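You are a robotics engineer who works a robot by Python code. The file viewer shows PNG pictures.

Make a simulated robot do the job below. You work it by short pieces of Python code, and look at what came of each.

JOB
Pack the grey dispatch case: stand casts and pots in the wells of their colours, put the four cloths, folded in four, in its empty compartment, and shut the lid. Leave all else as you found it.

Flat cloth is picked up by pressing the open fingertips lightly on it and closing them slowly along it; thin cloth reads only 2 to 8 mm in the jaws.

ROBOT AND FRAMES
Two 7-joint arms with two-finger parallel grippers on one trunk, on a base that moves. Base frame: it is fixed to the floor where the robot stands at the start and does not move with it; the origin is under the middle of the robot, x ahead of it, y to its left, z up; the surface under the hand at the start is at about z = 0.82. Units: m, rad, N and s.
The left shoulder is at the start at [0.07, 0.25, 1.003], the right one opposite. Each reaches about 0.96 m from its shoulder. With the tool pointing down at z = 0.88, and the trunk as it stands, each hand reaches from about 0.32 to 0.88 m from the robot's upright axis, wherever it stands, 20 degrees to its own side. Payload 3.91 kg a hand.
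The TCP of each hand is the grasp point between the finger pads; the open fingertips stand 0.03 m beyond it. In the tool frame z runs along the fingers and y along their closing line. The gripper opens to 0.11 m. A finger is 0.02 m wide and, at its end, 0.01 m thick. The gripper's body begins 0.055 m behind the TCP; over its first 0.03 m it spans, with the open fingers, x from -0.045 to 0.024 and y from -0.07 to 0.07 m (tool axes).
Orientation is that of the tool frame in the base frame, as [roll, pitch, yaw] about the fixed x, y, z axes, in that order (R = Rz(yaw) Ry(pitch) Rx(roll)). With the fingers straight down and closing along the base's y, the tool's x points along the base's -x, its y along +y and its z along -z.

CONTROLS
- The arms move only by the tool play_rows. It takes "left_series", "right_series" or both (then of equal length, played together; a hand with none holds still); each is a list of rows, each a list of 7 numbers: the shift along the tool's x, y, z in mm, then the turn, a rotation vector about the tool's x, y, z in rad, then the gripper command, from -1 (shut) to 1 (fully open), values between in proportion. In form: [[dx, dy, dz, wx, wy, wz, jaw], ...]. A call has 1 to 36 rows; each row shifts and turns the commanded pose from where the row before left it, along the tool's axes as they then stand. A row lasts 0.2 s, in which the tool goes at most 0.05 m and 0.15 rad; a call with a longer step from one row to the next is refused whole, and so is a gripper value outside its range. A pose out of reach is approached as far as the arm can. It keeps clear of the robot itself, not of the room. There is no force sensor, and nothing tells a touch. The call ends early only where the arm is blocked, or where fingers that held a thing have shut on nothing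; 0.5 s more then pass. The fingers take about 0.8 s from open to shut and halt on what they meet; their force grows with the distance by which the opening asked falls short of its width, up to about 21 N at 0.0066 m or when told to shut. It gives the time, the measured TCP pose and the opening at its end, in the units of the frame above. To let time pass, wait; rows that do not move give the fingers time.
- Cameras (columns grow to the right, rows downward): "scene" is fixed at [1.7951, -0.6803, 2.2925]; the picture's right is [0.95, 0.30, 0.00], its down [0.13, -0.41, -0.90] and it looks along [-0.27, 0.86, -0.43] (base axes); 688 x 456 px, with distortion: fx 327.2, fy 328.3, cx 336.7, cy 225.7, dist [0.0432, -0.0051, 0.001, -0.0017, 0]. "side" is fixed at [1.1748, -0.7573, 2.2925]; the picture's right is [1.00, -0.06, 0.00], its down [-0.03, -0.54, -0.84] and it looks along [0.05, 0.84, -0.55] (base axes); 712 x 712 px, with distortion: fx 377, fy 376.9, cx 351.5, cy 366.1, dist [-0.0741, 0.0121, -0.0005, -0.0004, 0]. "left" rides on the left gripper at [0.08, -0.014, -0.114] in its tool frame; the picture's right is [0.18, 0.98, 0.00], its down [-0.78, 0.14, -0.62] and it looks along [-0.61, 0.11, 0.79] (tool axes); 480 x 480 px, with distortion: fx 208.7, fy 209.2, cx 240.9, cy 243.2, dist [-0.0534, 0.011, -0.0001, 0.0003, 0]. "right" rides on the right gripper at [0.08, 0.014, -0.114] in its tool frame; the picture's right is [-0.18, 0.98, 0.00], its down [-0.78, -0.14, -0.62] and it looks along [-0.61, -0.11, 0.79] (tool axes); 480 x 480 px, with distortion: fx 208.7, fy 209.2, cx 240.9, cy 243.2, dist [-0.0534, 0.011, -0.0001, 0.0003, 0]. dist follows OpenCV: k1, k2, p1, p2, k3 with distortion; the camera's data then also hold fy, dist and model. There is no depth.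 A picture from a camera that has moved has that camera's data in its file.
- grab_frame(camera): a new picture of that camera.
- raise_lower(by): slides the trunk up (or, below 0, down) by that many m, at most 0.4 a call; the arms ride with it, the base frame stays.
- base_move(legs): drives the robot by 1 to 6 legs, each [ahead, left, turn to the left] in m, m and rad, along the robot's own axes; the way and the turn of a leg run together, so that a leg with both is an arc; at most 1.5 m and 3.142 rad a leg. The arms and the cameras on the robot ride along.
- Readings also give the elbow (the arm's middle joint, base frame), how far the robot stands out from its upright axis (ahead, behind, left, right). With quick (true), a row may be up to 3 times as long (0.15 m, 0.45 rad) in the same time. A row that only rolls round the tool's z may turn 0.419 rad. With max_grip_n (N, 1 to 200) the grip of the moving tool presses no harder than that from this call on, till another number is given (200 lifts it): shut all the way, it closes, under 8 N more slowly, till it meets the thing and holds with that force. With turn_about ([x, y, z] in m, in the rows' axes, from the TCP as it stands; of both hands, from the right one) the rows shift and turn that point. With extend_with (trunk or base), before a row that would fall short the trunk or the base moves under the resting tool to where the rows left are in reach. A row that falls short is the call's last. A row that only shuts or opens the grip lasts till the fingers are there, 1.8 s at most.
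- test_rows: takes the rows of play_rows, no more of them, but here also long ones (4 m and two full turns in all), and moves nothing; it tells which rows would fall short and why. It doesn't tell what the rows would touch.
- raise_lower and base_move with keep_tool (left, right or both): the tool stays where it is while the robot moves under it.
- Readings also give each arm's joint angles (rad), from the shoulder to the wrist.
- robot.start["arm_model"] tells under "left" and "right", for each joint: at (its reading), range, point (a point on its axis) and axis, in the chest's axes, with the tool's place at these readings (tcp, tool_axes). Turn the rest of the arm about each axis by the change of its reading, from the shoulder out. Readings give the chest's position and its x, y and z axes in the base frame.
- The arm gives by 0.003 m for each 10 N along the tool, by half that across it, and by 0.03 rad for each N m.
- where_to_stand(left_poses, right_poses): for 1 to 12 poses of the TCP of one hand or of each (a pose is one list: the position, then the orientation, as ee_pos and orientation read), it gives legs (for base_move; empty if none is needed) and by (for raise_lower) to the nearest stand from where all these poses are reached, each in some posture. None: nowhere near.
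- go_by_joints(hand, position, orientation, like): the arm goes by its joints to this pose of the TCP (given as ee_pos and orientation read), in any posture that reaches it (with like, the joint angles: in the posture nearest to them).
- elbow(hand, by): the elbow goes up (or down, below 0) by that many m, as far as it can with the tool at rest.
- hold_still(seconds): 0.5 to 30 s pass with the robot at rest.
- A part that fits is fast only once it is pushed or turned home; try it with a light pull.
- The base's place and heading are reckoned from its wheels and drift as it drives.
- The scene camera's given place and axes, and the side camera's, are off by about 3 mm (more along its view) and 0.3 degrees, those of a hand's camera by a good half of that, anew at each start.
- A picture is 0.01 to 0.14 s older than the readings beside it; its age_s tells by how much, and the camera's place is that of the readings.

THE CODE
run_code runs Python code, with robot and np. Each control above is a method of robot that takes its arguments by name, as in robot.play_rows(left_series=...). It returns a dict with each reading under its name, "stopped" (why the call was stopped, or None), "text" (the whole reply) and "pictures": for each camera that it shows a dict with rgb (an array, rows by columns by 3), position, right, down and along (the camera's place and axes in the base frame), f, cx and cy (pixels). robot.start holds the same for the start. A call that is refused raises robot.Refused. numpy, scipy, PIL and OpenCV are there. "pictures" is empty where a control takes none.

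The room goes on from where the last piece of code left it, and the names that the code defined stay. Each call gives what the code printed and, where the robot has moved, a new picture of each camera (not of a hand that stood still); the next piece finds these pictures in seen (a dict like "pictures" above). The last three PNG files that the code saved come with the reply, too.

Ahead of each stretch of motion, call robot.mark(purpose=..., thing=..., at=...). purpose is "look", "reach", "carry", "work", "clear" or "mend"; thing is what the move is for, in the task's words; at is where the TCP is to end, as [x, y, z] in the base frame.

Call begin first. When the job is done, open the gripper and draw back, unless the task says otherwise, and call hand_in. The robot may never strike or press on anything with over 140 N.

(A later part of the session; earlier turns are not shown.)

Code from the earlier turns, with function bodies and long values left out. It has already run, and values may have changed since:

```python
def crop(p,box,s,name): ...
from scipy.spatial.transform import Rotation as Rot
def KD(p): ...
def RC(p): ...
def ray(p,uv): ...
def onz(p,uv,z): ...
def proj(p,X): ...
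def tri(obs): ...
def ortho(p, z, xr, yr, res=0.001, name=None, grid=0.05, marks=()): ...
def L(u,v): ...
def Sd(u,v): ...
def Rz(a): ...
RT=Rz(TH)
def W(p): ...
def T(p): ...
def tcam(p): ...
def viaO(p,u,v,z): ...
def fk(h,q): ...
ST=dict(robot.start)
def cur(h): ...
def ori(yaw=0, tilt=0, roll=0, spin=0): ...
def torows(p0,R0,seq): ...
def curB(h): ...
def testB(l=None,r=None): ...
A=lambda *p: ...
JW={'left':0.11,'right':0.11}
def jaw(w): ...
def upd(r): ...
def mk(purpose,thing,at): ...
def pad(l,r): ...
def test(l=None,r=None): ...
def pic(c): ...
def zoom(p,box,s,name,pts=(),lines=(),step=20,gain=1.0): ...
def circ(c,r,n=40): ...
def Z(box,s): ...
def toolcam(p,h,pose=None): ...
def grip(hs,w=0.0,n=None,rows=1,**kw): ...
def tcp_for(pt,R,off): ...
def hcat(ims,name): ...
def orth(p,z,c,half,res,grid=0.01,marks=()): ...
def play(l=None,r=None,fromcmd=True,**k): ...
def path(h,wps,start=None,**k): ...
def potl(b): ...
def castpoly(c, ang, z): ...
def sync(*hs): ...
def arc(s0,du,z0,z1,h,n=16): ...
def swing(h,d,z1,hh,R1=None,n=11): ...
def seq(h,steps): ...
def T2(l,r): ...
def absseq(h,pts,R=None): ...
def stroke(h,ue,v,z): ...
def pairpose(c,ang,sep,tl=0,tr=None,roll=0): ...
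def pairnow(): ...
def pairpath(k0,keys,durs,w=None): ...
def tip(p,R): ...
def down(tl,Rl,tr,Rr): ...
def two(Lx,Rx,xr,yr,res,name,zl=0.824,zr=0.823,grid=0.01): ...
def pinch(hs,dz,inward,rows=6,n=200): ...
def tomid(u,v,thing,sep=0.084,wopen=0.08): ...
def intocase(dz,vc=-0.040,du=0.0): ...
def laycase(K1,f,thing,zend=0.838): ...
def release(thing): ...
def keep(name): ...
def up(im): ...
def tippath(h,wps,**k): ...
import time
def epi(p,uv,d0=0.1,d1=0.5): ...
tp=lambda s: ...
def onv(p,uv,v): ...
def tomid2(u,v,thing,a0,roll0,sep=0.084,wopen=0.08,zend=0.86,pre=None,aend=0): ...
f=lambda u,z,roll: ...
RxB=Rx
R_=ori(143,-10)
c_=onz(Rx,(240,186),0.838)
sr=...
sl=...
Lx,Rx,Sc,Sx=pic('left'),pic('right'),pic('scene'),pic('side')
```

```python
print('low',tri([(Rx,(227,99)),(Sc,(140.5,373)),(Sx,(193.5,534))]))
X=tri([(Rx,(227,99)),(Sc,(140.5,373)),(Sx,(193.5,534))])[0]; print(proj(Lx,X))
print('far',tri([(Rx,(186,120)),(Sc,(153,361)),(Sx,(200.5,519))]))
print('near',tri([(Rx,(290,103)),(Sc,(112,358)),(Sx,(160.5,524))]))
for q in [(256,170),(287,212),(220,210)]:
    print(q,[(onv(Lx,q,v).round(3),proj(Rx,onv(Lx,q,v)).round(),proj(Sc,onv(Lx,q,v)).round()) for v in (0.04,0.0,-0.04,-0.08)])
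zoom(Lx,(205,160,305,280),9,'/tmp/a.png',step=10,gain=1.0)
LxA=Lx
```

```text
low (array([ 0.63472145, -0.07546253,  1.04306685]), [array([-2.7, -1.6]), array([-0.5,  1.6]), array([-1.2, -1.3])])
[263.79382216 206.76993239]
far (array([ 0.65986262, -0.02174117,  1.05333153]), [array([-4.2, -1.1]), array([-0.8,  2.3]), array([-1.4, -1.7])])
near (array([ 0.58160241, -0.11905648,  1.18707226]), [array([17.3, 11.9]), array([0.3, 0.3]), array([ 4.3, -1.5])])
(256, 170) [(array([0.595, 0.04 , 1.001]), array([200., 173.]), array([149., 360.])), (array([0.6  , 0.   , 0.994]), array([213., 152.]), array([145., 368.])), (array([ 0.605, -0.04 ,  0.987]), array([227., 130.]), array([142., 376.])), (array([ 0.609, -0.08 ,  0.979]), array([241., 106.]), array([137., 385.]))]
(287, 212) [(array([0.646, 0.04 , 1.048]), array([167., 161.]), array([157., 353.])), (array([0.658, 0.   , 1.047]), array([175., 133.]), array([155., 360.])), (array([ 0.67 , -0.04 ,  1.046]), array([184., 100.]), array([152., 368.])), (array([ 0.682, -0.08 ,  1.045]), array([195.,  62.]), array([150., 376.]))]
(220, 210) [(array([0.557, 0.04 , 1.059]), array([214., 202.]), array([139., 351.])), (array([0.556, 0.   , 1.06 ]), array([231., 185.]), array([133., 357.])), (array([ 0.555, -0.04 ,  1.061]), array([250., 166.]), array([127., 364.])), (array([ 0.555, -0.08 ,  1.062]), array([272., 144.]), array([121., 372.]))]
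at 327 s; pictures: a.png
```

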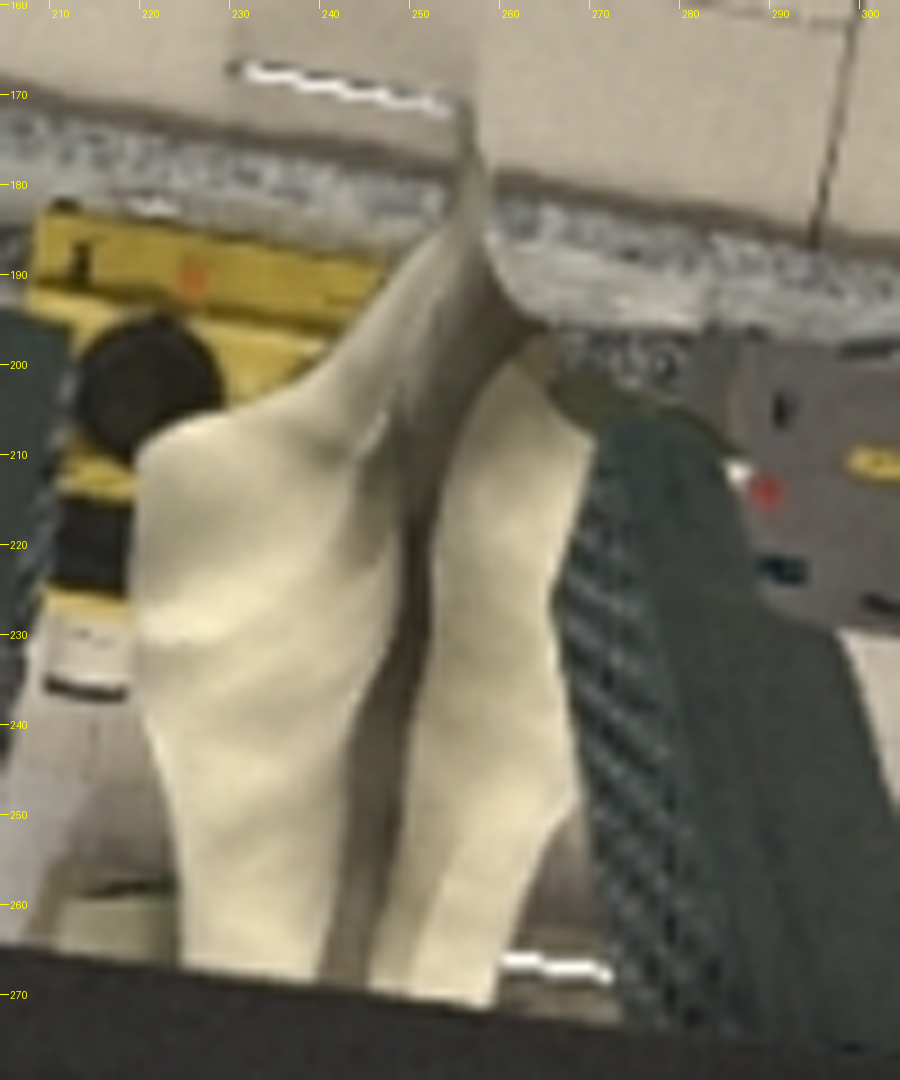

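```python
sl=path('left',[([0.645,0.14,1.012],ori(-100,82),0.05)],v=0.03)
print(test(sl,None))
mk('reach','lowest corner of the beige cloth',sl[-1][0])
play(sl,None)
Lx=pic('left')
zoom(Lx,(180,130,330,280),6.5,'/tmp/a.png',step=10,gain=1.2,pts=[onv(LxA,(256,170),v) for v in (0.06,0.04,0.02,0.0,-0.02,-0.04)])
```

```text
every row is in reach
left t=328.7 [0.6449 0.1404 1.0114] err mm [-0.1  0.4 -0.6] ang [-0.004 -0.002 -0.007] w 0.0494
at 329 s; pictures: scene, left, side, a.png
```

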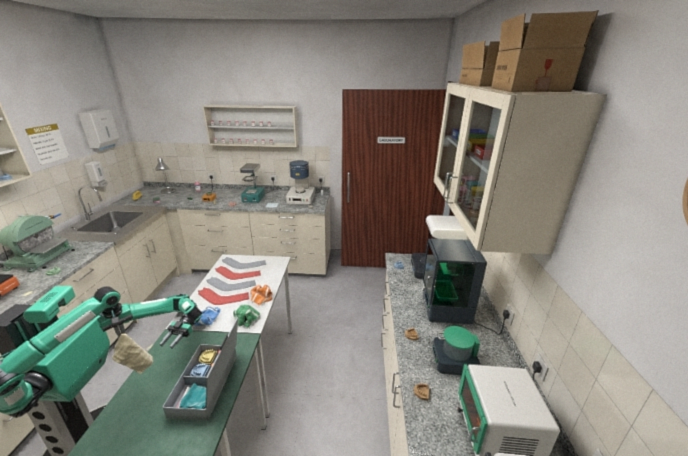

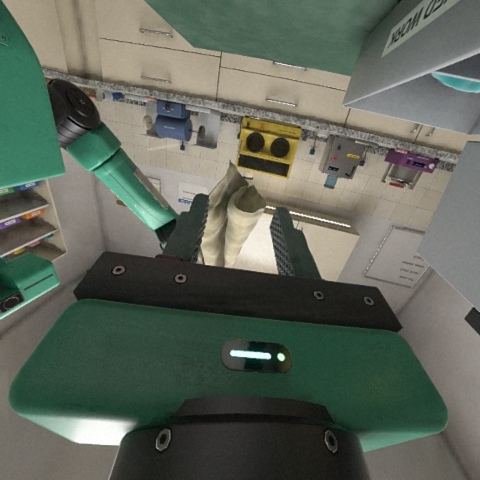

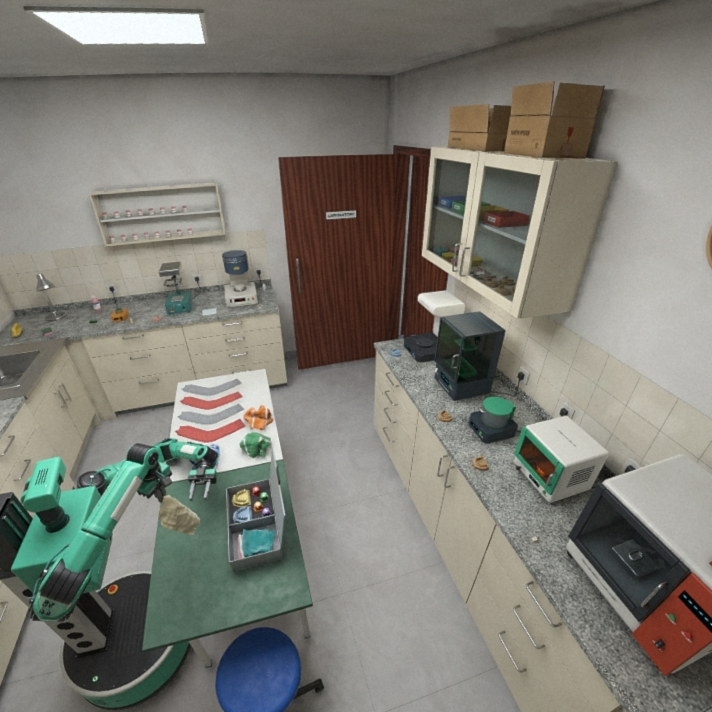

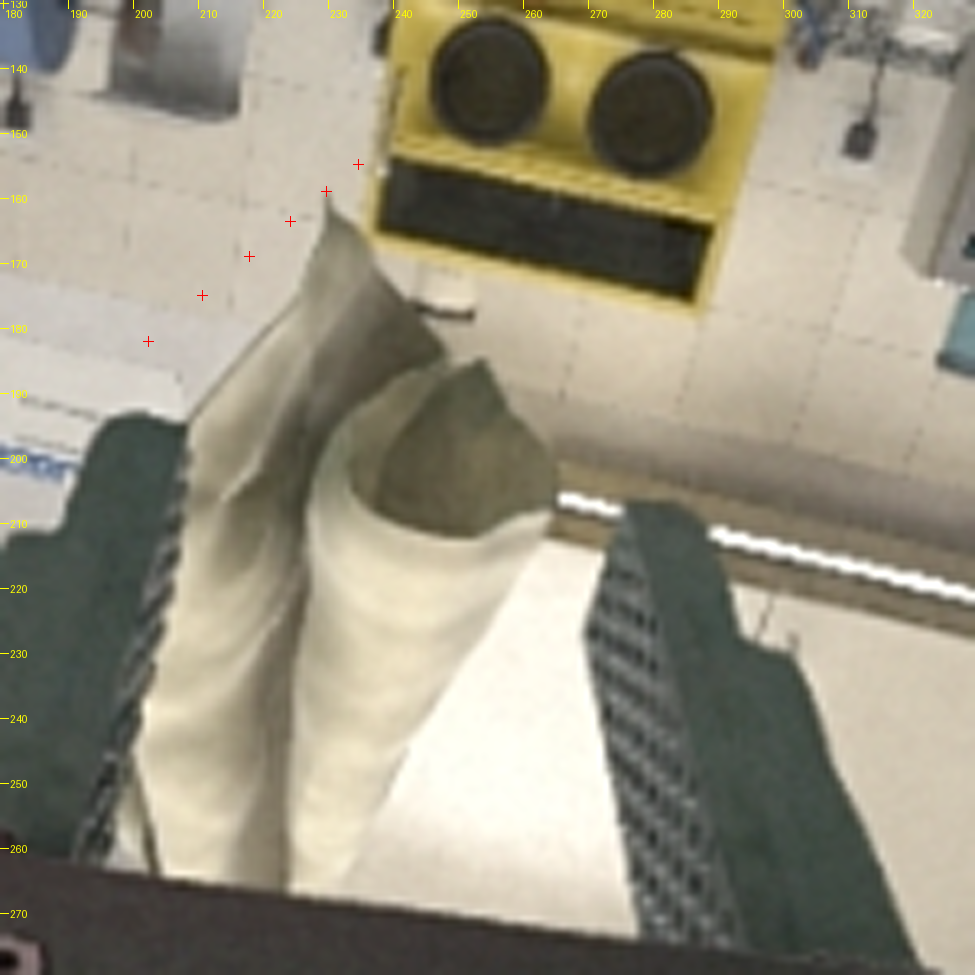

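```python
print(tri([(LxA,(256,170.5)),(Lx,(230,160))]))
def curvetri(pa,ca,pb,cb):
    # ca, cb polylines in two pictures; for each vertex of ca the best match on cb
    cb=np.array(cb,float); t=np.linspace(0,len(cb)-1,200); Q=np.c_[np.interp(t,range(len(cb)),cb[:,0]),np.interp(t,range(len(cb)),cb[:,1])]
    out=[]
    for q in ca:
        best=None
        for r in Q:
            X,res=tri([(pa,q),(pb,r)]); d=np.linalg.norm(np.r_[proj(pa,X)-q,proj(pb,X)-r])
            if best is None or d<best[0]: best=(d,X,r)
        print(q,best[2].round(1),best[1].round(4),round(best[0],2)); out.append(best[1])
    return out
print('left edge'); e1=curvetri(LxA,[(256,171),(255.5,178),(253.5,186),(247,193),(240,200)],Lx,[(230,160),(228.5,167),(225.5,174),(217,184),(208,194)])
print('right edge'); e2=curvetri(LxA,[(257,172),(258.5,178),(258.5,186),(261,193),(265,196)],Lx,[(230,160),(235,166),(241,175),(248,184),(250,188)])
hcat([zoom(LxA,(230,160,280,215),16,None,step=5,gain=1.0),zoom(Lx,(205,150,260,205),16,None,step=5,gain=1.0)],'/tmp/a.png')
```

```text
(array([ 0.602609  , -0.01996736,  0.99129656]), [array([0.1, 0.2]), array([-0.2, -0.2])])
left edge
(256, 171) [230. 160.] [ 0.6026 -0.021   0.9917] 0.02
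(255.5, 178) [227.  170.6] [ 0.6025 -0.0114  1.0037] 0.01
(253.5, 186) [208. 194.] [0.5949 0.0421 1.0221] 0.01
(247, 193) [208. 194.] [0.5896 0.0198 1.03  ] 0.85
(240, 200) [208. 194.] [ 0.5828 -0.0077  1.0396] 1.42
right edge
(257, 172) [231.1 161.3] [ 0.6044 -0.0206  0.9929] 0.01
(258.5, 178) [235.4 166.6] [ 0.6097 -0.0304  1.0001] 0.01
(258.5, 186) [239.5 172.7] [ 0.6144 -0.0483  1.0105] 0.01
(261, 193) [244.4 179.4] [ 0.6223 -0.058   1.0206] 0.04
(265, 196) [248. 184.] [ 0.6293 -0.0527  1.0249] 0.01
at 329 s; pictures: a.png
```

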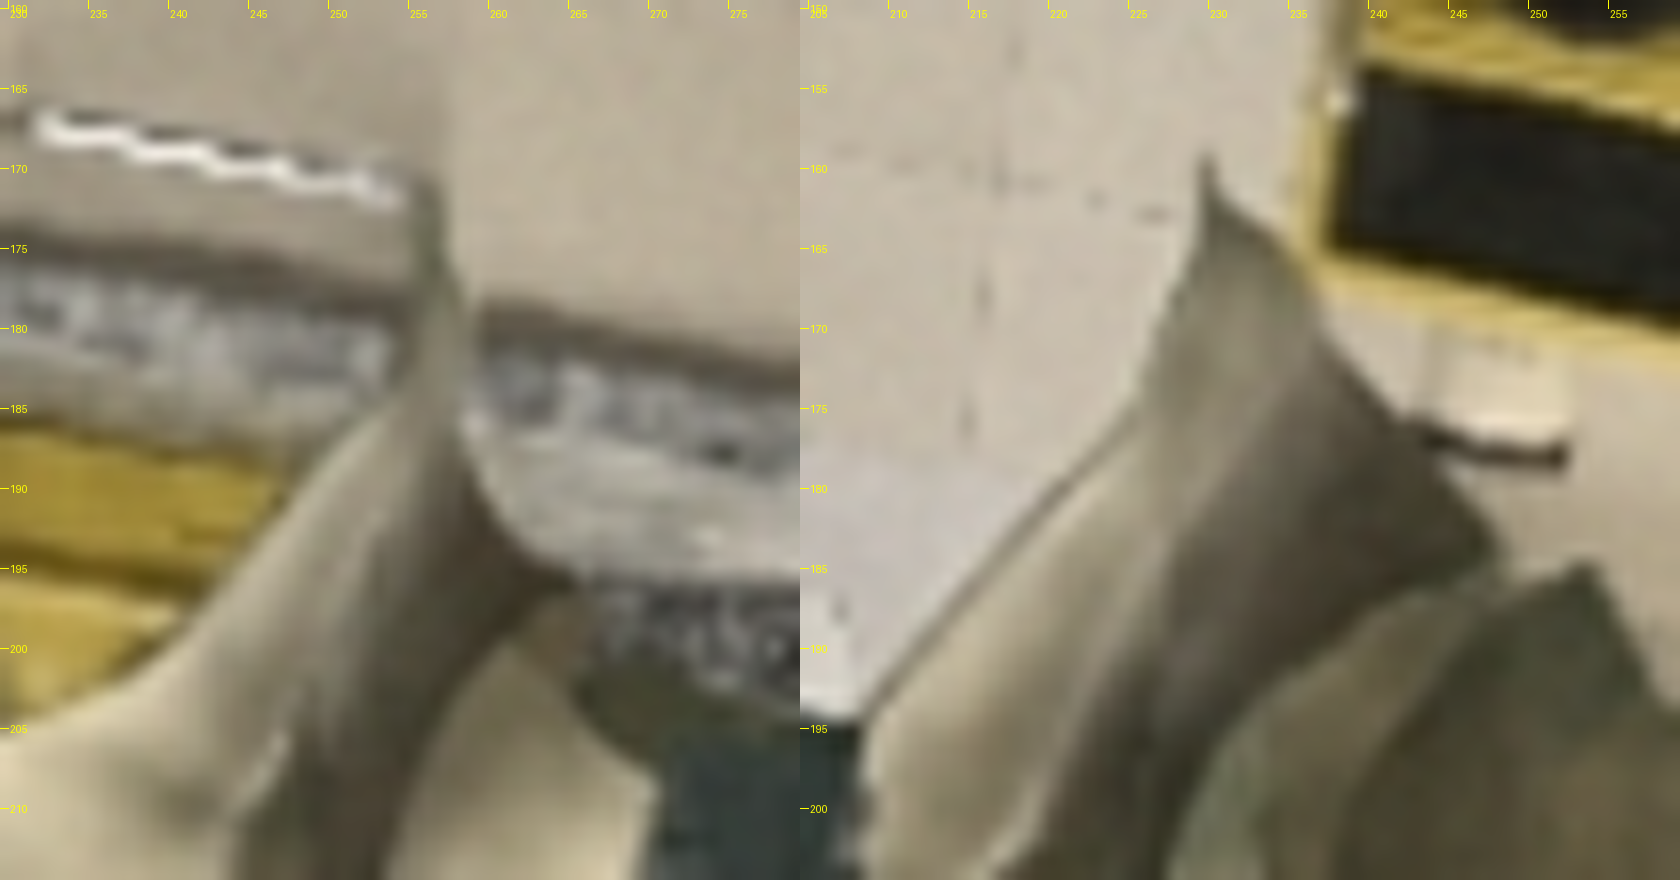

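```python
R_=ori(-82,98)
g=np.array([0.6065,-0.034,1.0065])
sl=tippath('left',[(g-0.045*R_[:,2],R_,0.036),(g,R_,0.034,0.012)],v=0.03)
print(len(sl),test(sl,None))
mk('reach','lowest corner of the beige cloth',sl[-1][0])
play(sl,None)
Lx,Rx=pic('left'),pic('right')
hcat([zoom(Lx,(170,130,320,280),6.4,None,step=10,gain=1.3),zoom(Rx,(130,80,330,280),4.8,None,step=10,gain=1.0)],'/tmp/a.png')
print(ST['left_joint angles'],T(ST['left_elbow']))
```

```text
9 every row is in reach
STOPPED stopped in row 3 (left hand): the arm was blocked; the commanded pose is now the measured one
time_s: 330.4
left_ee_pos: [0.5892, 0.2608, 1.01]
left_orientation: [3.033, 1.489, 1.581]
left_gripper_width: 0.0398
left_joint angles: [1.124, 0.792, -0.913, 1.894, 2.429, -0.859, -0.956]
left_elbow: [0.2939, 0.6609, 0.887]
right_ee_pos: [0.5674, 0.0888, 1.2435]
right_orientation: [-3.136, -0.002, -0.419]
right_gripper_width: 0.0032
right_joint angles: [2.573, 0.405, -1.841, 1.431, -0.691, 1.852, 1.679]
right_elbow: [0.444, -0.242, 1.316]
left joints allow a turn about the tool's z of: [2.443, -4.189]
trunk travel left (down, up): [-0.438, 0.502]
robot x, y, heading: [0.0816, 0.0713, 0.234]
stands out: [0.62, 0.29, 0.61, 0.47]
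chest position: [0.0876, 0.0737, 1.0024]
chest axes: [[0.9732, 0.2299, -0.0028], [-0.2299, 0.9732, 0.0005], [0.0028, 0.0002, 1.0]]
stopped in row 3 (left hand): the arm was blocked; the commanded pose is now the measured one
Traceback (most recent call last):
  File "code112", line 7, in <module>
    play(sl,None)
    ~~~~^^^^^^^^^
  File "code18", line 4, in play
    def play(l=None,r=None,fromcmd=True,**k): return _play(l,r,fromcmd=fromcmd,**k)
                                                     ~~~~~^^^^^^^^^^^^^^^^^^^^^^^^^
  File "code6", line 61, in play
    if res['stopped']: print('STOPPED',res['stopped']); print(res['text']); raise RuntimeError('stopped')
                                                                            ^^^^^^^^^^^^^^^^^^^^^^^^^^^^^
RuntimeError: stopped
at 331 s; pictures: scene, left, side
```

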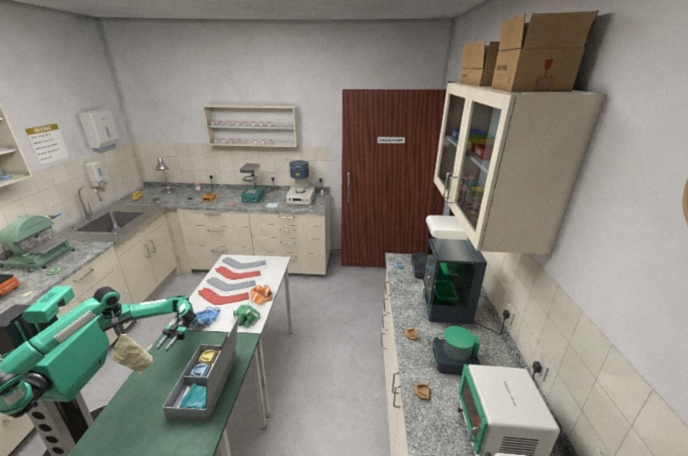

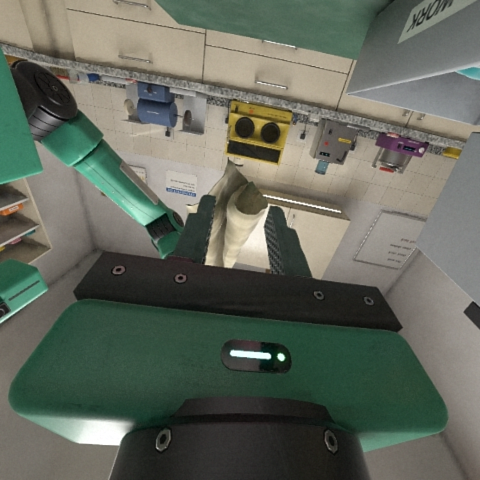

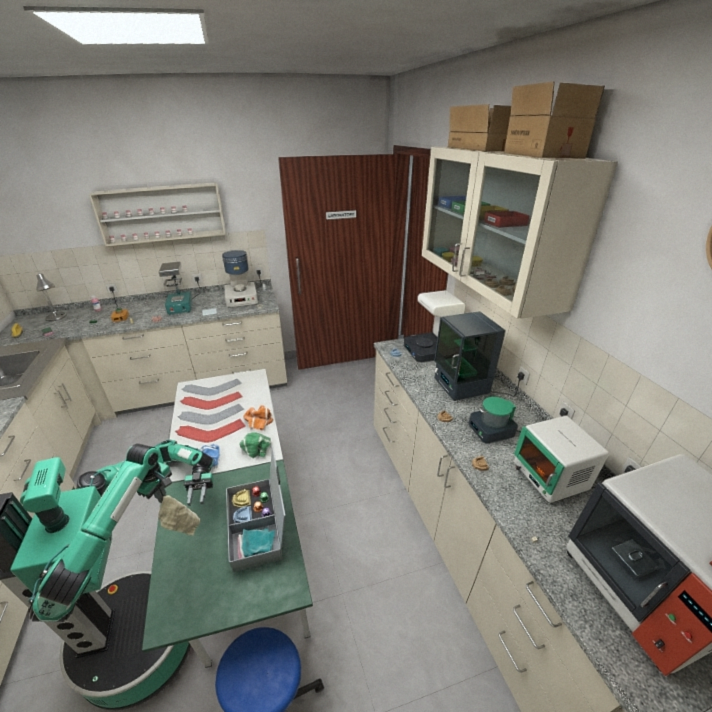

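```python
print(T(ST['left_elbow']),cur('left'))
Sc2,Sx2=pic('scene'),pic('side')
S0=tcam(robot.start['pictures']['side']); C0=tcam(robot.start['pictures']['scene'])
hcat([zoom(S0,(150,360,290,500),6.5,None,step=20),zoom(Sx2,(150,360,290,500),6.5,None,step=20)],'/tmp/a.png')
hcat([zoom(C0,(150,245,300,345),6,None,step=20),zoom(Sc2,(150,245,300,345),6,None,step=20)],'/tmp/b.png')
```

```text
[0.43567704 0.57736603 0.887     ] (array([0.6329003 , 0.12087388, 1.01      ]), array([[ 0.01765473,  0.9939649 , -0.10826856],
       [ 0.07977494, -0.10934055, -0.99079796],
       [-0.99665655,  0.00885515, -0.08122387]]))
at 331 s; pictures: a.png, b.png
```

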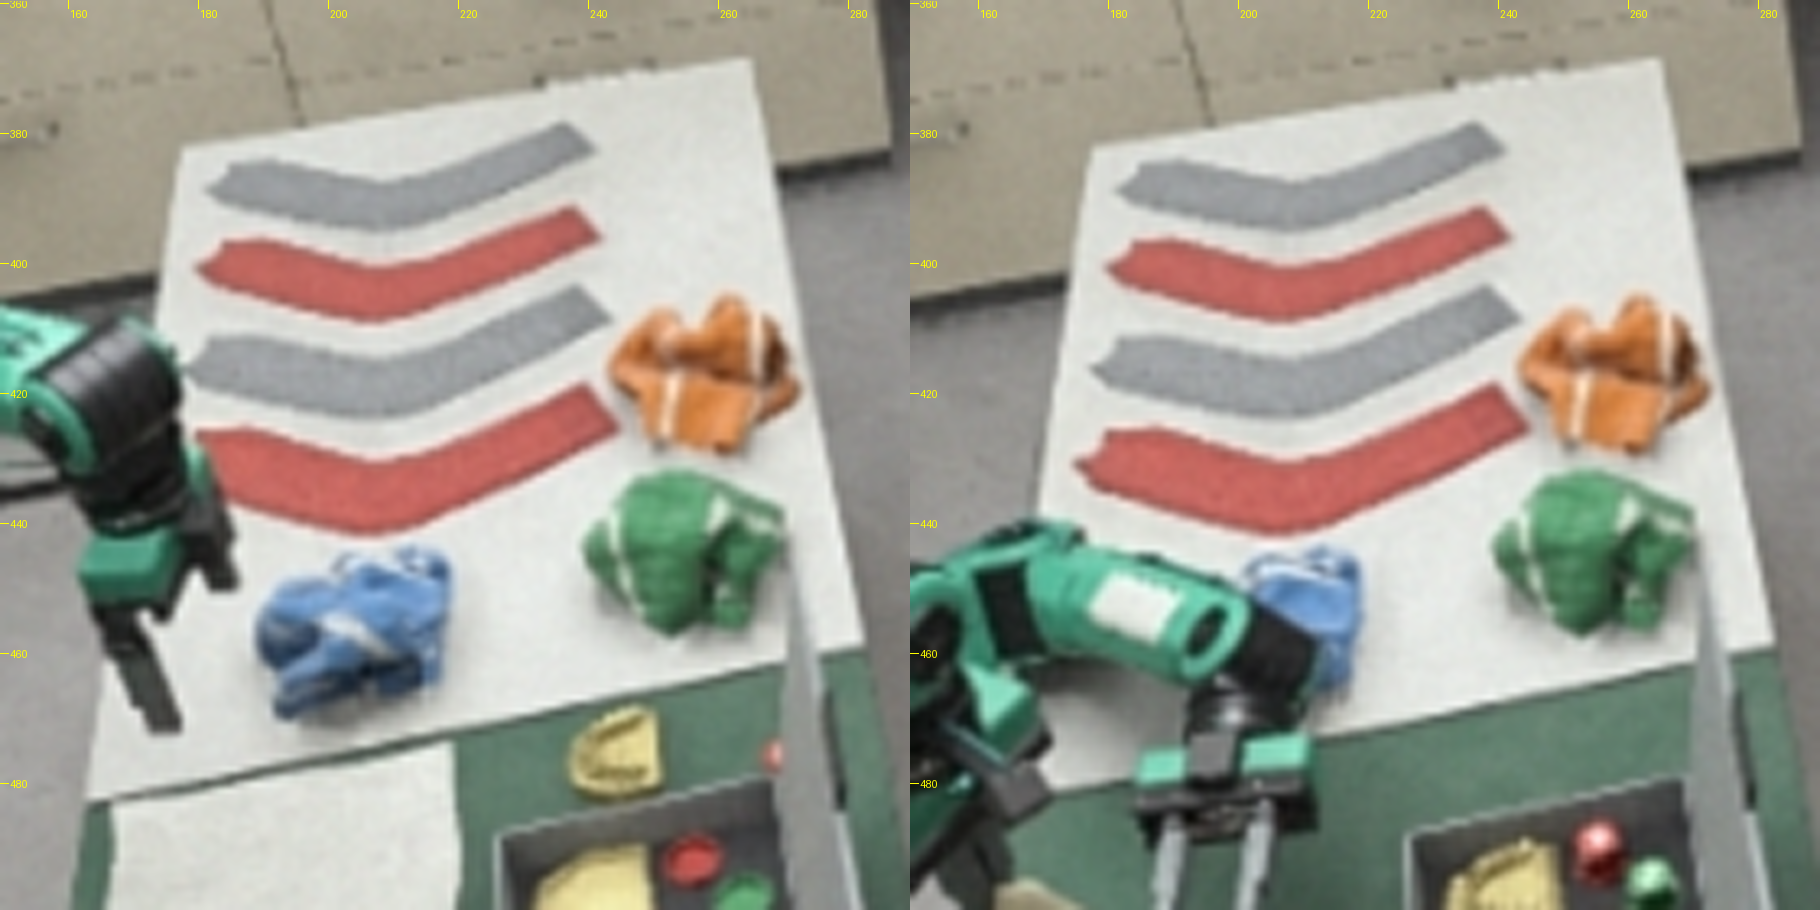

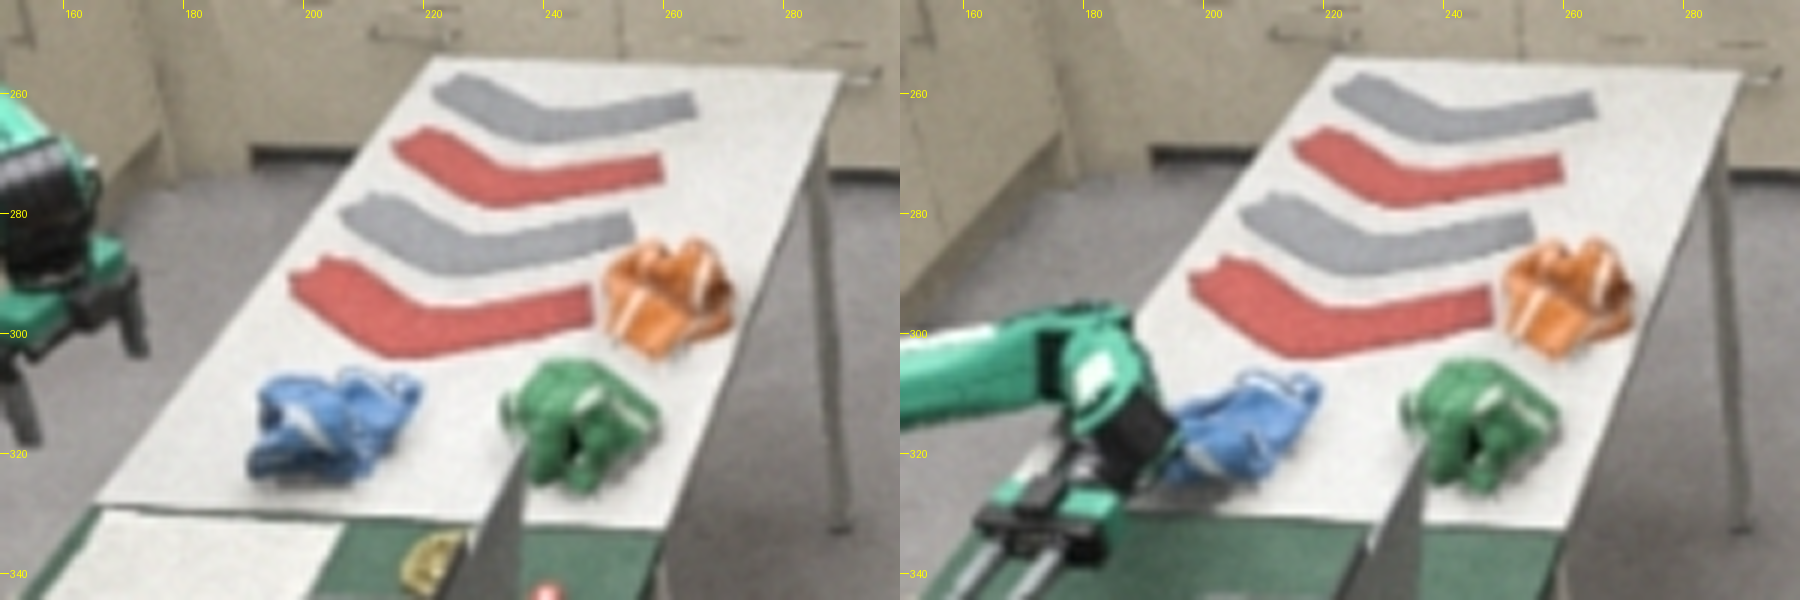

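```python
mk('mend','left elbow: raise it clear of the white table',cur('left')[0])
r=robot.elbow(hand='left',by=0.2); upd(r); print(r['stopped'],T(ST['left_elbow']),ST['left_joint angles'],cur('left')[0])
sync('left'); JW['left']=0.04
Lx,Rx,Sc2,Sx2=pic('left'),pic('right'),pic('scene'),pic('side')
hcat([zoom(S0,(170,425,240,485),7,None,step=20),zoom(Sx2,(170,425,240,485),7,None,step=20),zoom(C0,(175,290,235,340),8,None,step=20),zoom(Sc2,(175,290,235,340),8,None,step=20)],'/tmp/a.png')
zoom(Lx,(180,130,330,280),6.5,'/tmp/b.png',step=10,gain=1.2,pts=[[0.6026,-0.02,0.9913]])
```

```text
None [0.4317814  0.60393414 0.979     ] [1.468, 0.897, -1.374, 1.894, 2.843, -0.728, -1.292] [0.63337336 0.12158537 1.0099    ]
at 333 s; pictures: scene, side, a.png, b.png
```

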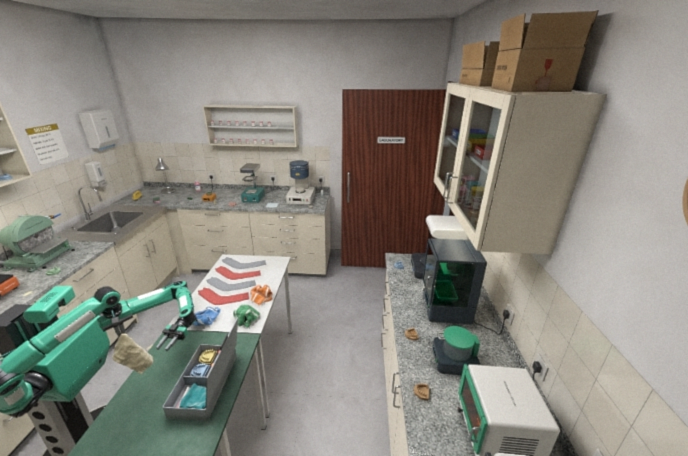

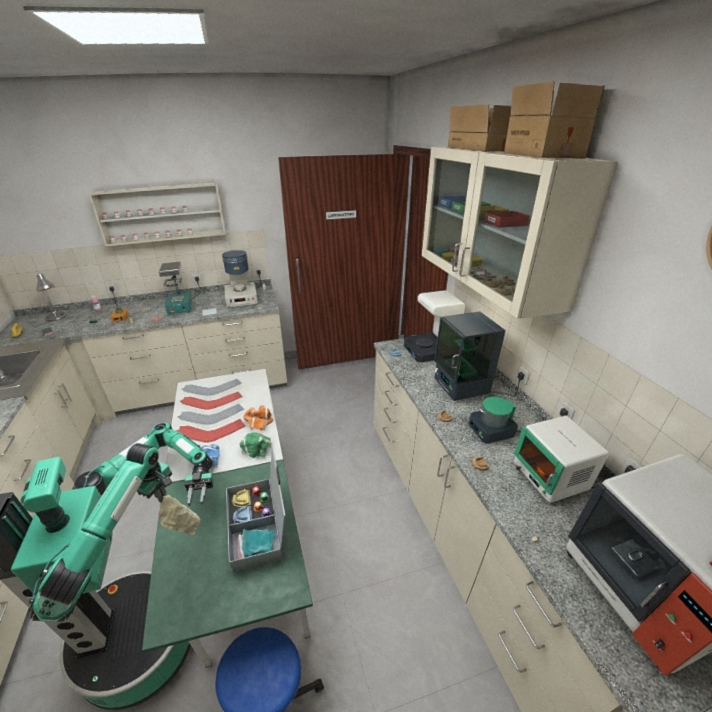

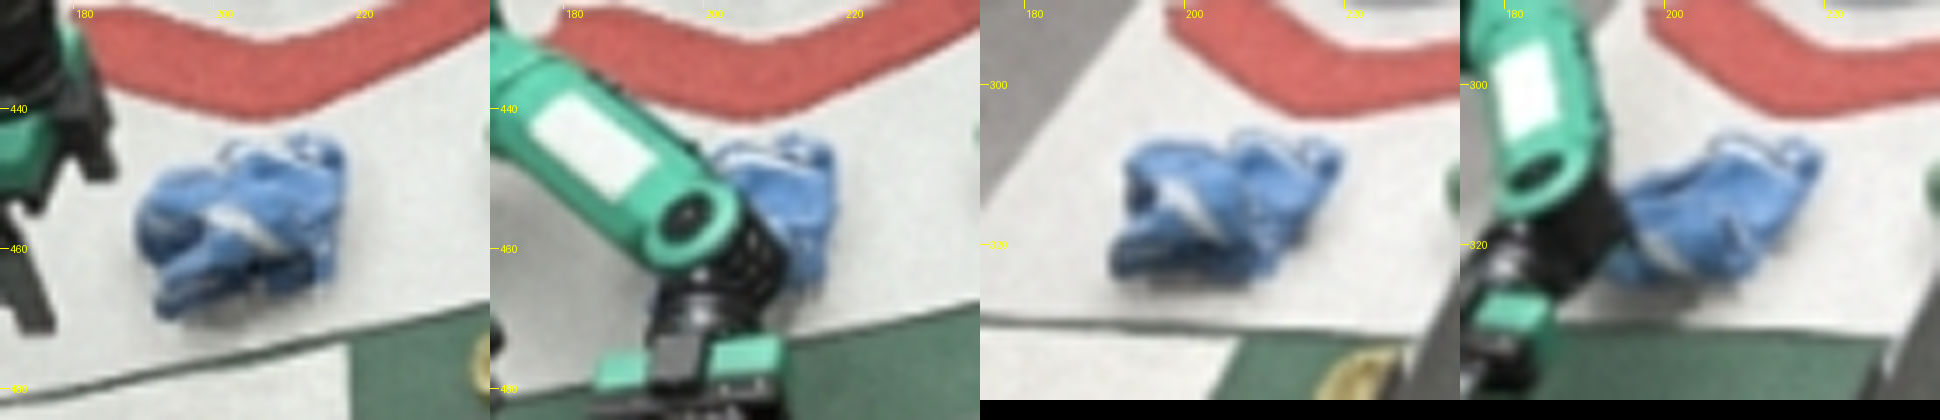

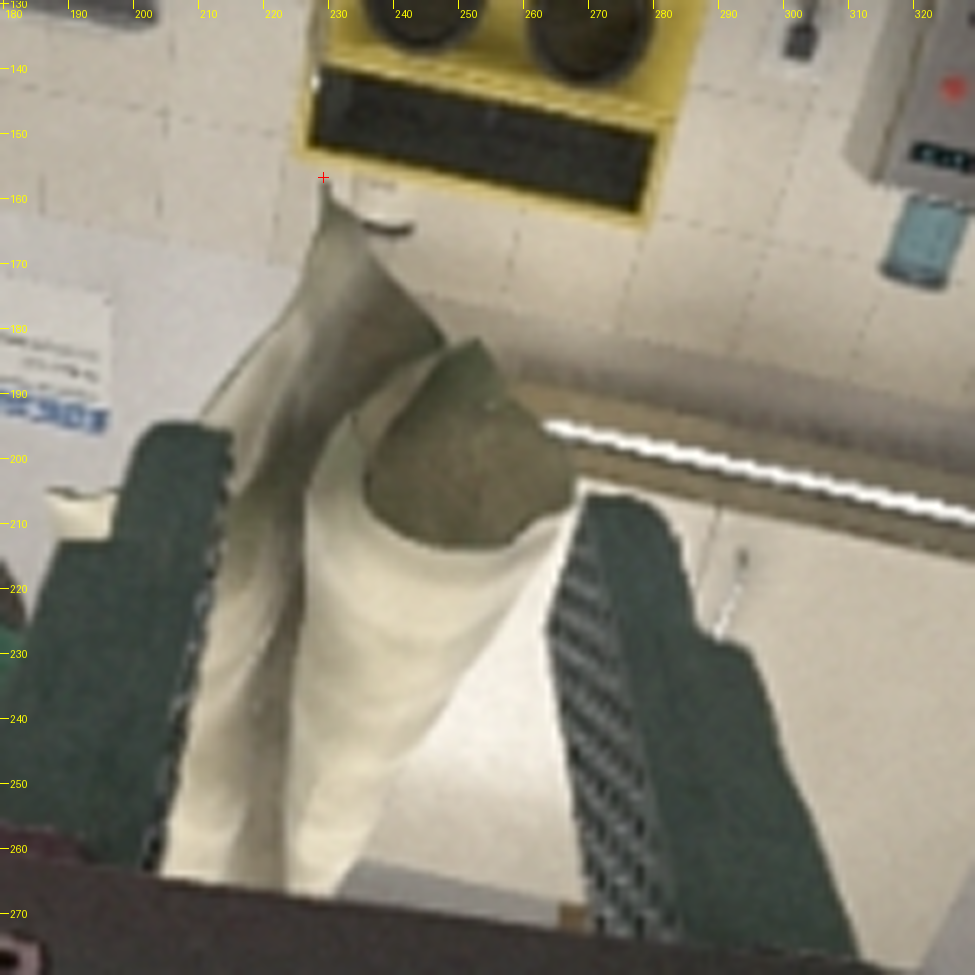

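```python
AM=robot.start['arm_model']; print(AM['left'].keys() if isinstance(AM['left'],dict) else type(AM['left'])); print(AM['left'])
print(ST['chest position'],ST['chest axes'])
```

```text
dict_keys(['at', 'range', 'point', 'axis', 'slides', 'tcp', 'tool_axes'])
{'at': [2.66494, 0.81943, -2.23402, 1.54147, 2.23472, -1.82003, 0.5716], 'range': [[-1.15192, 2.96706], [-0.40143, 2.56563], [-2.56563, 2.56563], [0.03491, 2.51327], [-2.86234, 2.86234], [-2.00713, 2.00713], [-3.00197, 3.00197]], 'point': [[0.0668, 0.1735, 0.0007], [0.0668, 0.2491, 0.0008], [0.1041, 0.3367, 0.0737], [0.2075, 0.5304, 0.2487], [0.3103, 0.4842, 0.2902], [0.5164, 0.3542, 0.3528], [0.5167, 0.3544, 0.2978]], 'axis': [[0.0, -1.0, -0.0009], [-0.89, -0.0004, 0.456], [-0.3113, -0.7302, -0.6082], [0.4961, 0.421, -0.7593], [-0.8193, 0.5165, -0.2489], [-0.5321, -0.8467, -0.0055], [-0.005, -0.0034, 1.0]], 'slides': [False, False, False, False, False, False, False], 'tcp': [0.5173, 0.3549, 0.1628], 'tool_axes': [[-0.9999, -0.0105, -0.005], [-0.0105, 0.9999, 0.0034], [0.005, 0.0034, -1.0]]}
[0.0881, 0.0747, 1.0022] [[0.9733, 0.2297, -0.0036], [-0.2297, 0.9733, -0.0005], [0.0033, 0.0014, 1.0]]
at 333 s; pictures: none, as the robot has not moved
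```

```python
from scipy.optimize import least_squares
def fk(h,q):
    m=AM[h]; Rr=np.eye(3); t=np.zeros(3); pts=[]
    for i in range(7):
        a=np.array(m['axis'][i]); a/=np.linalg.norm(a); p=np.array(m['point'][i]); pts.append(Rr@p+t)
        Ri=Rot.from_rotvec(a*(q[i]-m['at'][i])).as_matrix(); t=Rr@(p-Ri@p)+t; Rr=Rr@Ri
    C=np.array(ST['chest axes']).T; c=np.array(ST['chest position'])
    w=lambda x:T(C@x+c)
    return w(Rr@np.array(m['tcp'])+t),RT.T@C@Rr@np.array(m['tool_axes']).T,[w(p) for p in pts]
q0=np.array(ST['left_joint angles']); p,R,pts=fk('left',q0); print(p,cur('left')[0],Rot.from_matrix(R@cur('left')[1].T).magnitude(),pts[3],pts[5])
def ik(h,p,R,q0,ez):
    def f(q):
        pp,RR_,pts=fk(h,q); return np.r_[pp-p,0.3*Rot.from_matrix(RR_@R.T).as_rotvec(),pts[3][2]-ez]
    s=least_squares(f,q0); return s.x,np.abs(s.fun).max(),fk(h,s.x)[2]
for yaw,tl in [(-82,98),(-82,85),(-82,72),(-70,85),(-70,72),(-90,72)]:
    R_=ori(yaw,tl); pp=tip([0.6065,-0.034,1.004],R_); q=q0.copy()
    for ez in (0.95,1.0,1.05,1.1):
        q,e,pts=ik('left',pp,R_,q,ez); print(yaw,tl,ez,q.round(2),round(e,4),pts[3].round(2))
```

```text
[0.62960406 0.12058765 1.01117516] [0.63337336 0.12158537 1.0099    ] 0.004517103688062869 [0.4313606  0.60356238 0.97938369] [0.6507922  0.30876324 1.02684729]
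-82 98 0.95 [ 1.4   0.68 -1.46  2.08  3.96 -0.09 -2.5 ] 0.0 [0.49 0.54 0.95]
-82 98 1.0 [ 1.57  0.69 -1.65  2.08  4.48 -0.21 -2.95] 0.0 [0.49 0.54 1.  ]
-82 98 1.05 [ 1.73  0.66 -1.84  2.08  4.63 -0.35 -3.03] 0.0 [0.49 0.53 1.05]
-82 98 1.1 [ 1.89  0.61 -2.03  2.08  4.71 -0.5  -3.04] 0.0 [0.49 0.52 1.1 ]
-82 85 0.95 [ 1.39  0.67 -1.3   2.08  1.68 -0.29 -0.15] 0.0 [0.49 0.54 0.95]
-82 85 1.0 [ 1.56  0.69 -1.5   2.08  1.88 -0.16 -0.29] 0.0 [0.49 0.54 1.  ]
-82 85 1.05 [ 1.73  0.69 -1.69  2.08  3.04 -0.05 -1.38] 0.0 [0.49 0.54 1.05]
-82 85 1.1 [ 1.89  0.66 -1.88  2.08  4.39 -0.15 -2.66] 0.0 [0.48 0.53 1.1 ]
-82 72 0.95 [ 1.39  0.6  -1.16  2.05  1.6  -0.65 -0.02] 0.0 [0.5  0.52 0.95]
-82 72 1.0 [ 1.55  0.64 -1.35  2.05  1.7  -0.51 -0.04] 0.0 [0.5  0.53 1.  ]
-82 72 1.05 [ 1.71  0.66 -1.54  2.05  1.83 -0.37 -0.11] 0.0 [0.49 0.53 1.05]
-82 72 1.1 [ 1.88  0.65 -1.73  2.05  2.07 -0.24 -0.29] 0.0 [0.48 0.53 1.1 ]
-70 85 0.95 [ 1.39  0.66 -1.31  2.2   3.88  0.41 -2.35] 0.0 [0.49 0.53 0.95]
-70 85 1.0 [ 1.56  0.68 -1.49  2.2   3.64  0.33 -2.03] 0.0 [0.49 0.54 1.  ]
-70 85 1.05 [ 1.72  0.68 -1.68  2.2   3.28  0.28 -1.59] 0.0 [0.49 0.54 1.05]
-70 85 1.1 [ 1.89  0.65 -1.86  2.2   2.86  0.29 -1.1 ] 0.0 [0.48 0.53 1.1 ]
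-70 72 0.95 [ 1.39  0.59 -1.17  2.16  1.14 -0.72  0.47] 0.0 [0.51 0.51 0.95]
-70 72 1.0 [ 1.55  0.63 -1.34  2.16  1.13 -0.59  0.57] 0.0 [0.5  0.52 1.  ]
-70 72 1.05 [ 1.71  0.65 -1.52  2.16  1.08 -0.47  0.7 ] 0.0 [0.49 0.53 1.05]
-70 72 1.1 [ 1.88  0.65 -1.7   2.16  0.97 -0.34  0.88] 0.0 [0.48 0.53 1.1 ]
-90 72 0.95 [ 1.39  0.59 -1.17  1.97  1.9  -0.69 -0.35] 0.0 [0.51 0.51 0.95]
-90 72 1.0 [ 1.55  0.63 -1.36  1.97  2.07 -0.56 -0.45] 0.0 [0.5  0.52 1.  ]
-90 72 1.05 [ 1.71  0.65 -1.55  1.97  2.3  -0.44 -0.62] 0.0 [0.5  0.53 1.05]
-90 72 1.1 [ 1.88  0.64 -1.75  1.97  2.65 -0.35 -0.91] 0.0 [0.49 0.52 1.1 ]
at 333 s; pictures: none, as the robot has not moved
```

```python
R_=ori(-83,72)
g=np.array([0.6060,-0.034,1.0005])
sl=tippath('left',[(g-0.06*R_[:,2],R_,0.036)],v=0.025)
print(len(sl),test(sl,None))
mk('reach','lowest corner of the beige cloth',tip(g,R_))
play(sl,None)
print(ST['left_joint angles'],T(ST['left_elbow']))
Lx,Rx=pic('left'),pic('right')
hcat([zoom(Lx,(170,130,320,280),6.4,None,step=10,gain=1.3,pts=[[0.6026,-0.02,0.9913]]),zoom(Rx,(130,80,330,280),4.8,None,step=10,gain=1.0)],'/tmp/a.png')
```

```text
5 every row is in reach
left t=334.3 [0.5957 0.0512 1.0284] err mm [0.1 0.2 0.1] ang [ 0.004  0.    -0.   ] w 0.0369
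[1.899, 0.805, -1.707, 2.103, 2.334, -0.337, -0.552] [0.44417069 0.57857757 1.0951    ]
at 335 s; pictures: scene, left, side, a.png
```

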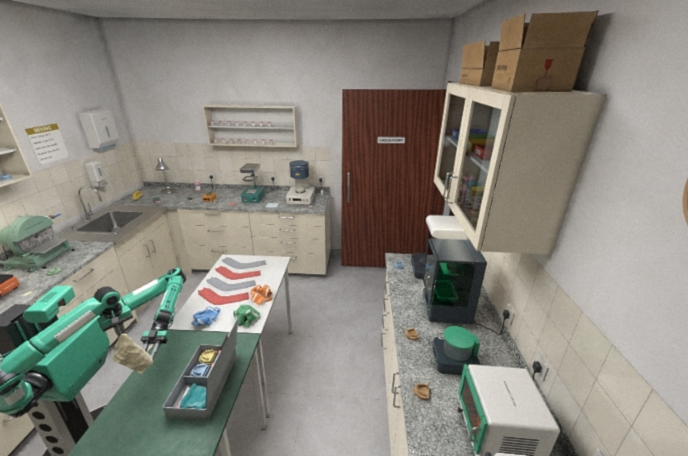

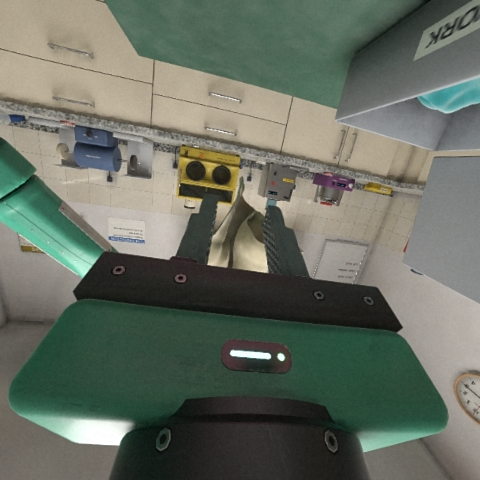

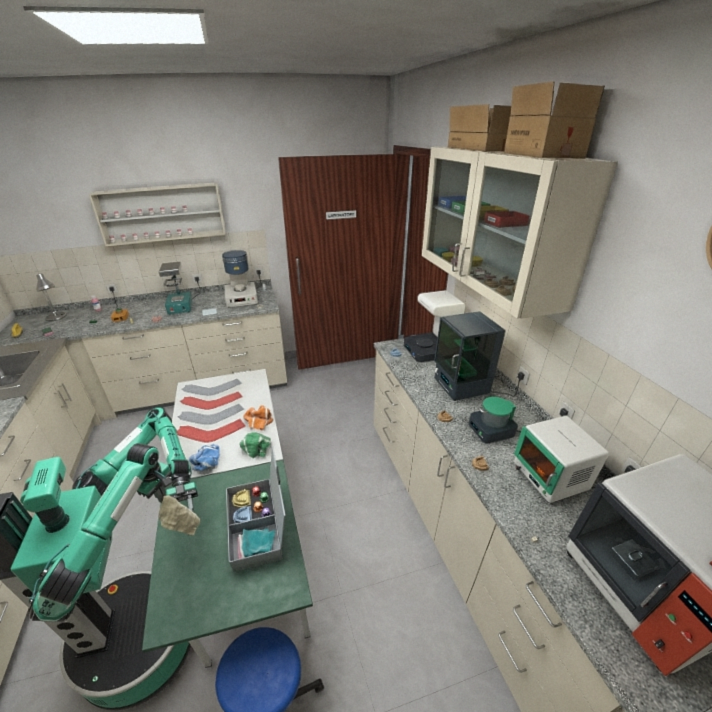

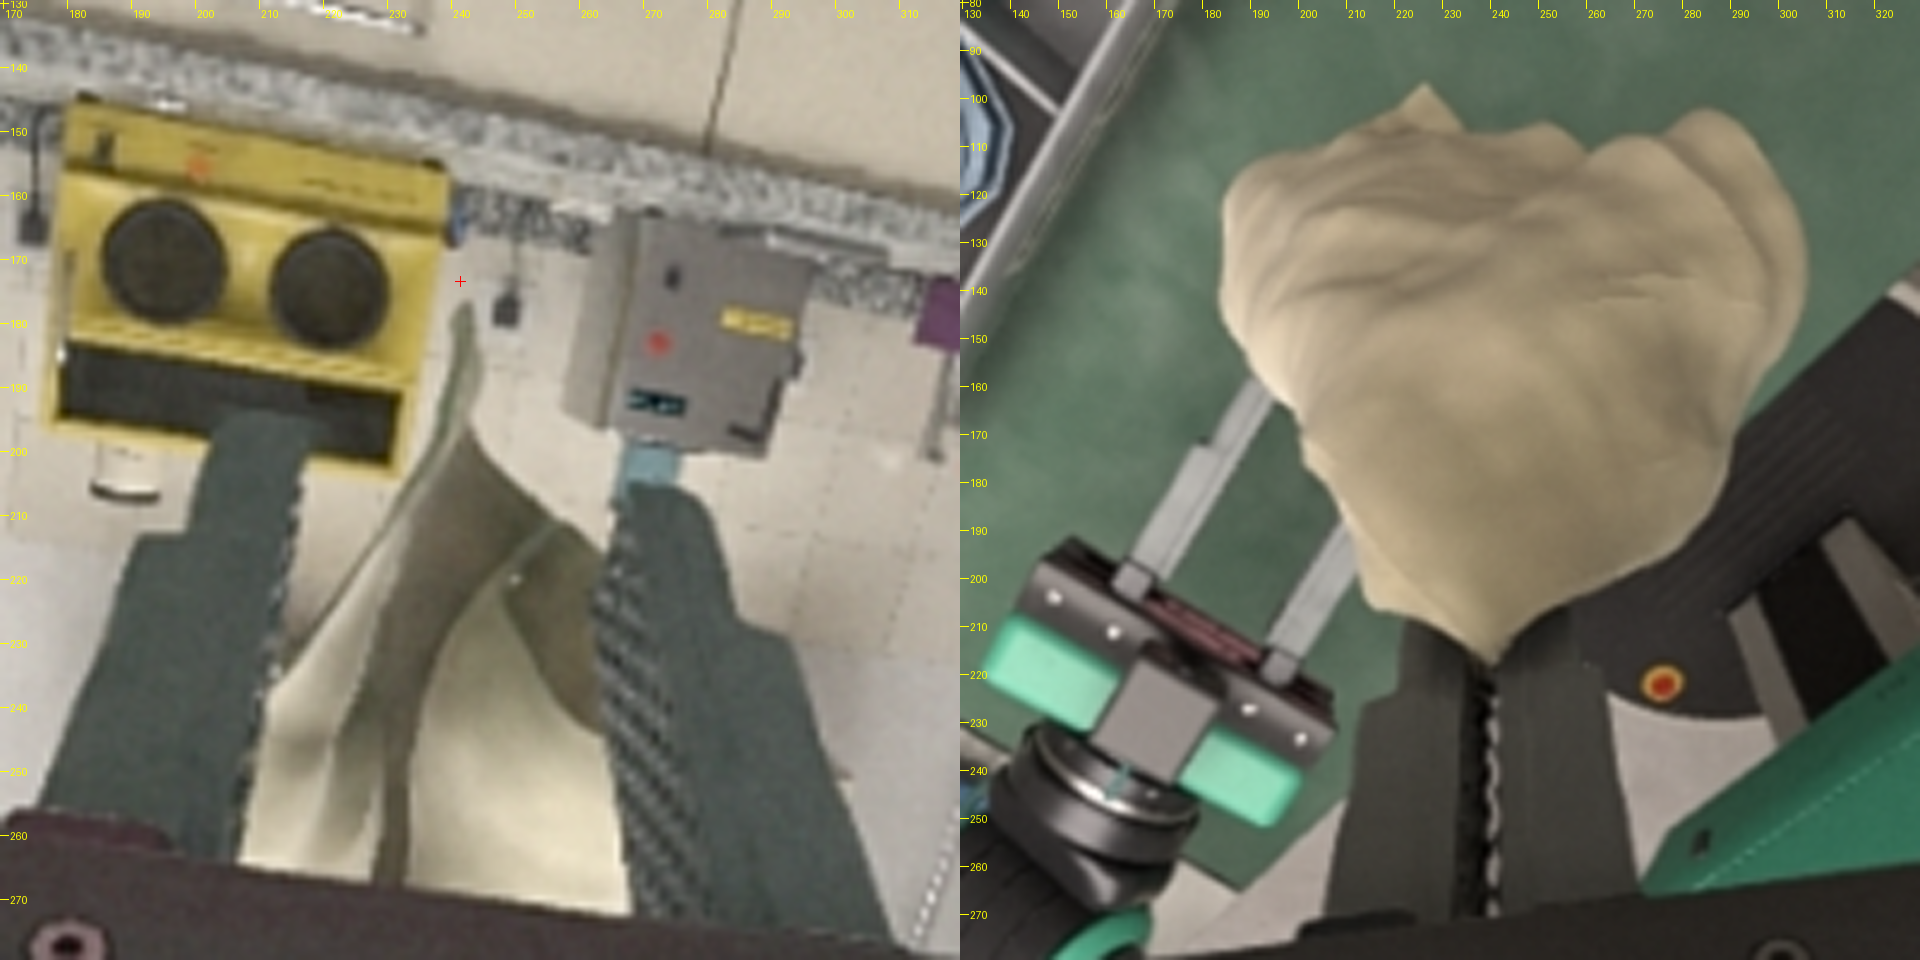

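```python
g=np.array([0.6062,-0.036,1.0015])
sl=tippath('left',[(g,R_,0.030)],v=0.018)
mk('reach','lowest corner of the beige cloth',tip(g,R_))
play(sl,None)
Lx=pic('left'); i1=zoom(Lx,(170,130,320,280),6.4,None,step=10,gain=1.3)
grip(['left'],0.0,200)
Lx=pic('left'); hcat([i1,zoom(Lx,(170,130,320,280),6.4,None,step=10,gain=1.3)],'/tmp/a.png')
print(ST['left_joint angles'],T(ST['left_elbow']))
```

```text
left t=336.6 [ 0.6036 -0.0071  1.0101] err mm [ 0.9  0.6 -0.7] ang [0.004 0.001 0.005] w 0.0308
grip [('left', 0.002, array([ 0.6029, -0.0081,  1.0103]))] None t 337.1
[1.934, 0.637, -1.799, 2.051, 2.251, -0.197, -0.445] [0.4804073  0.52592438 1.118     ]
at 338 s; pictures: scene, left, side, a.png
```

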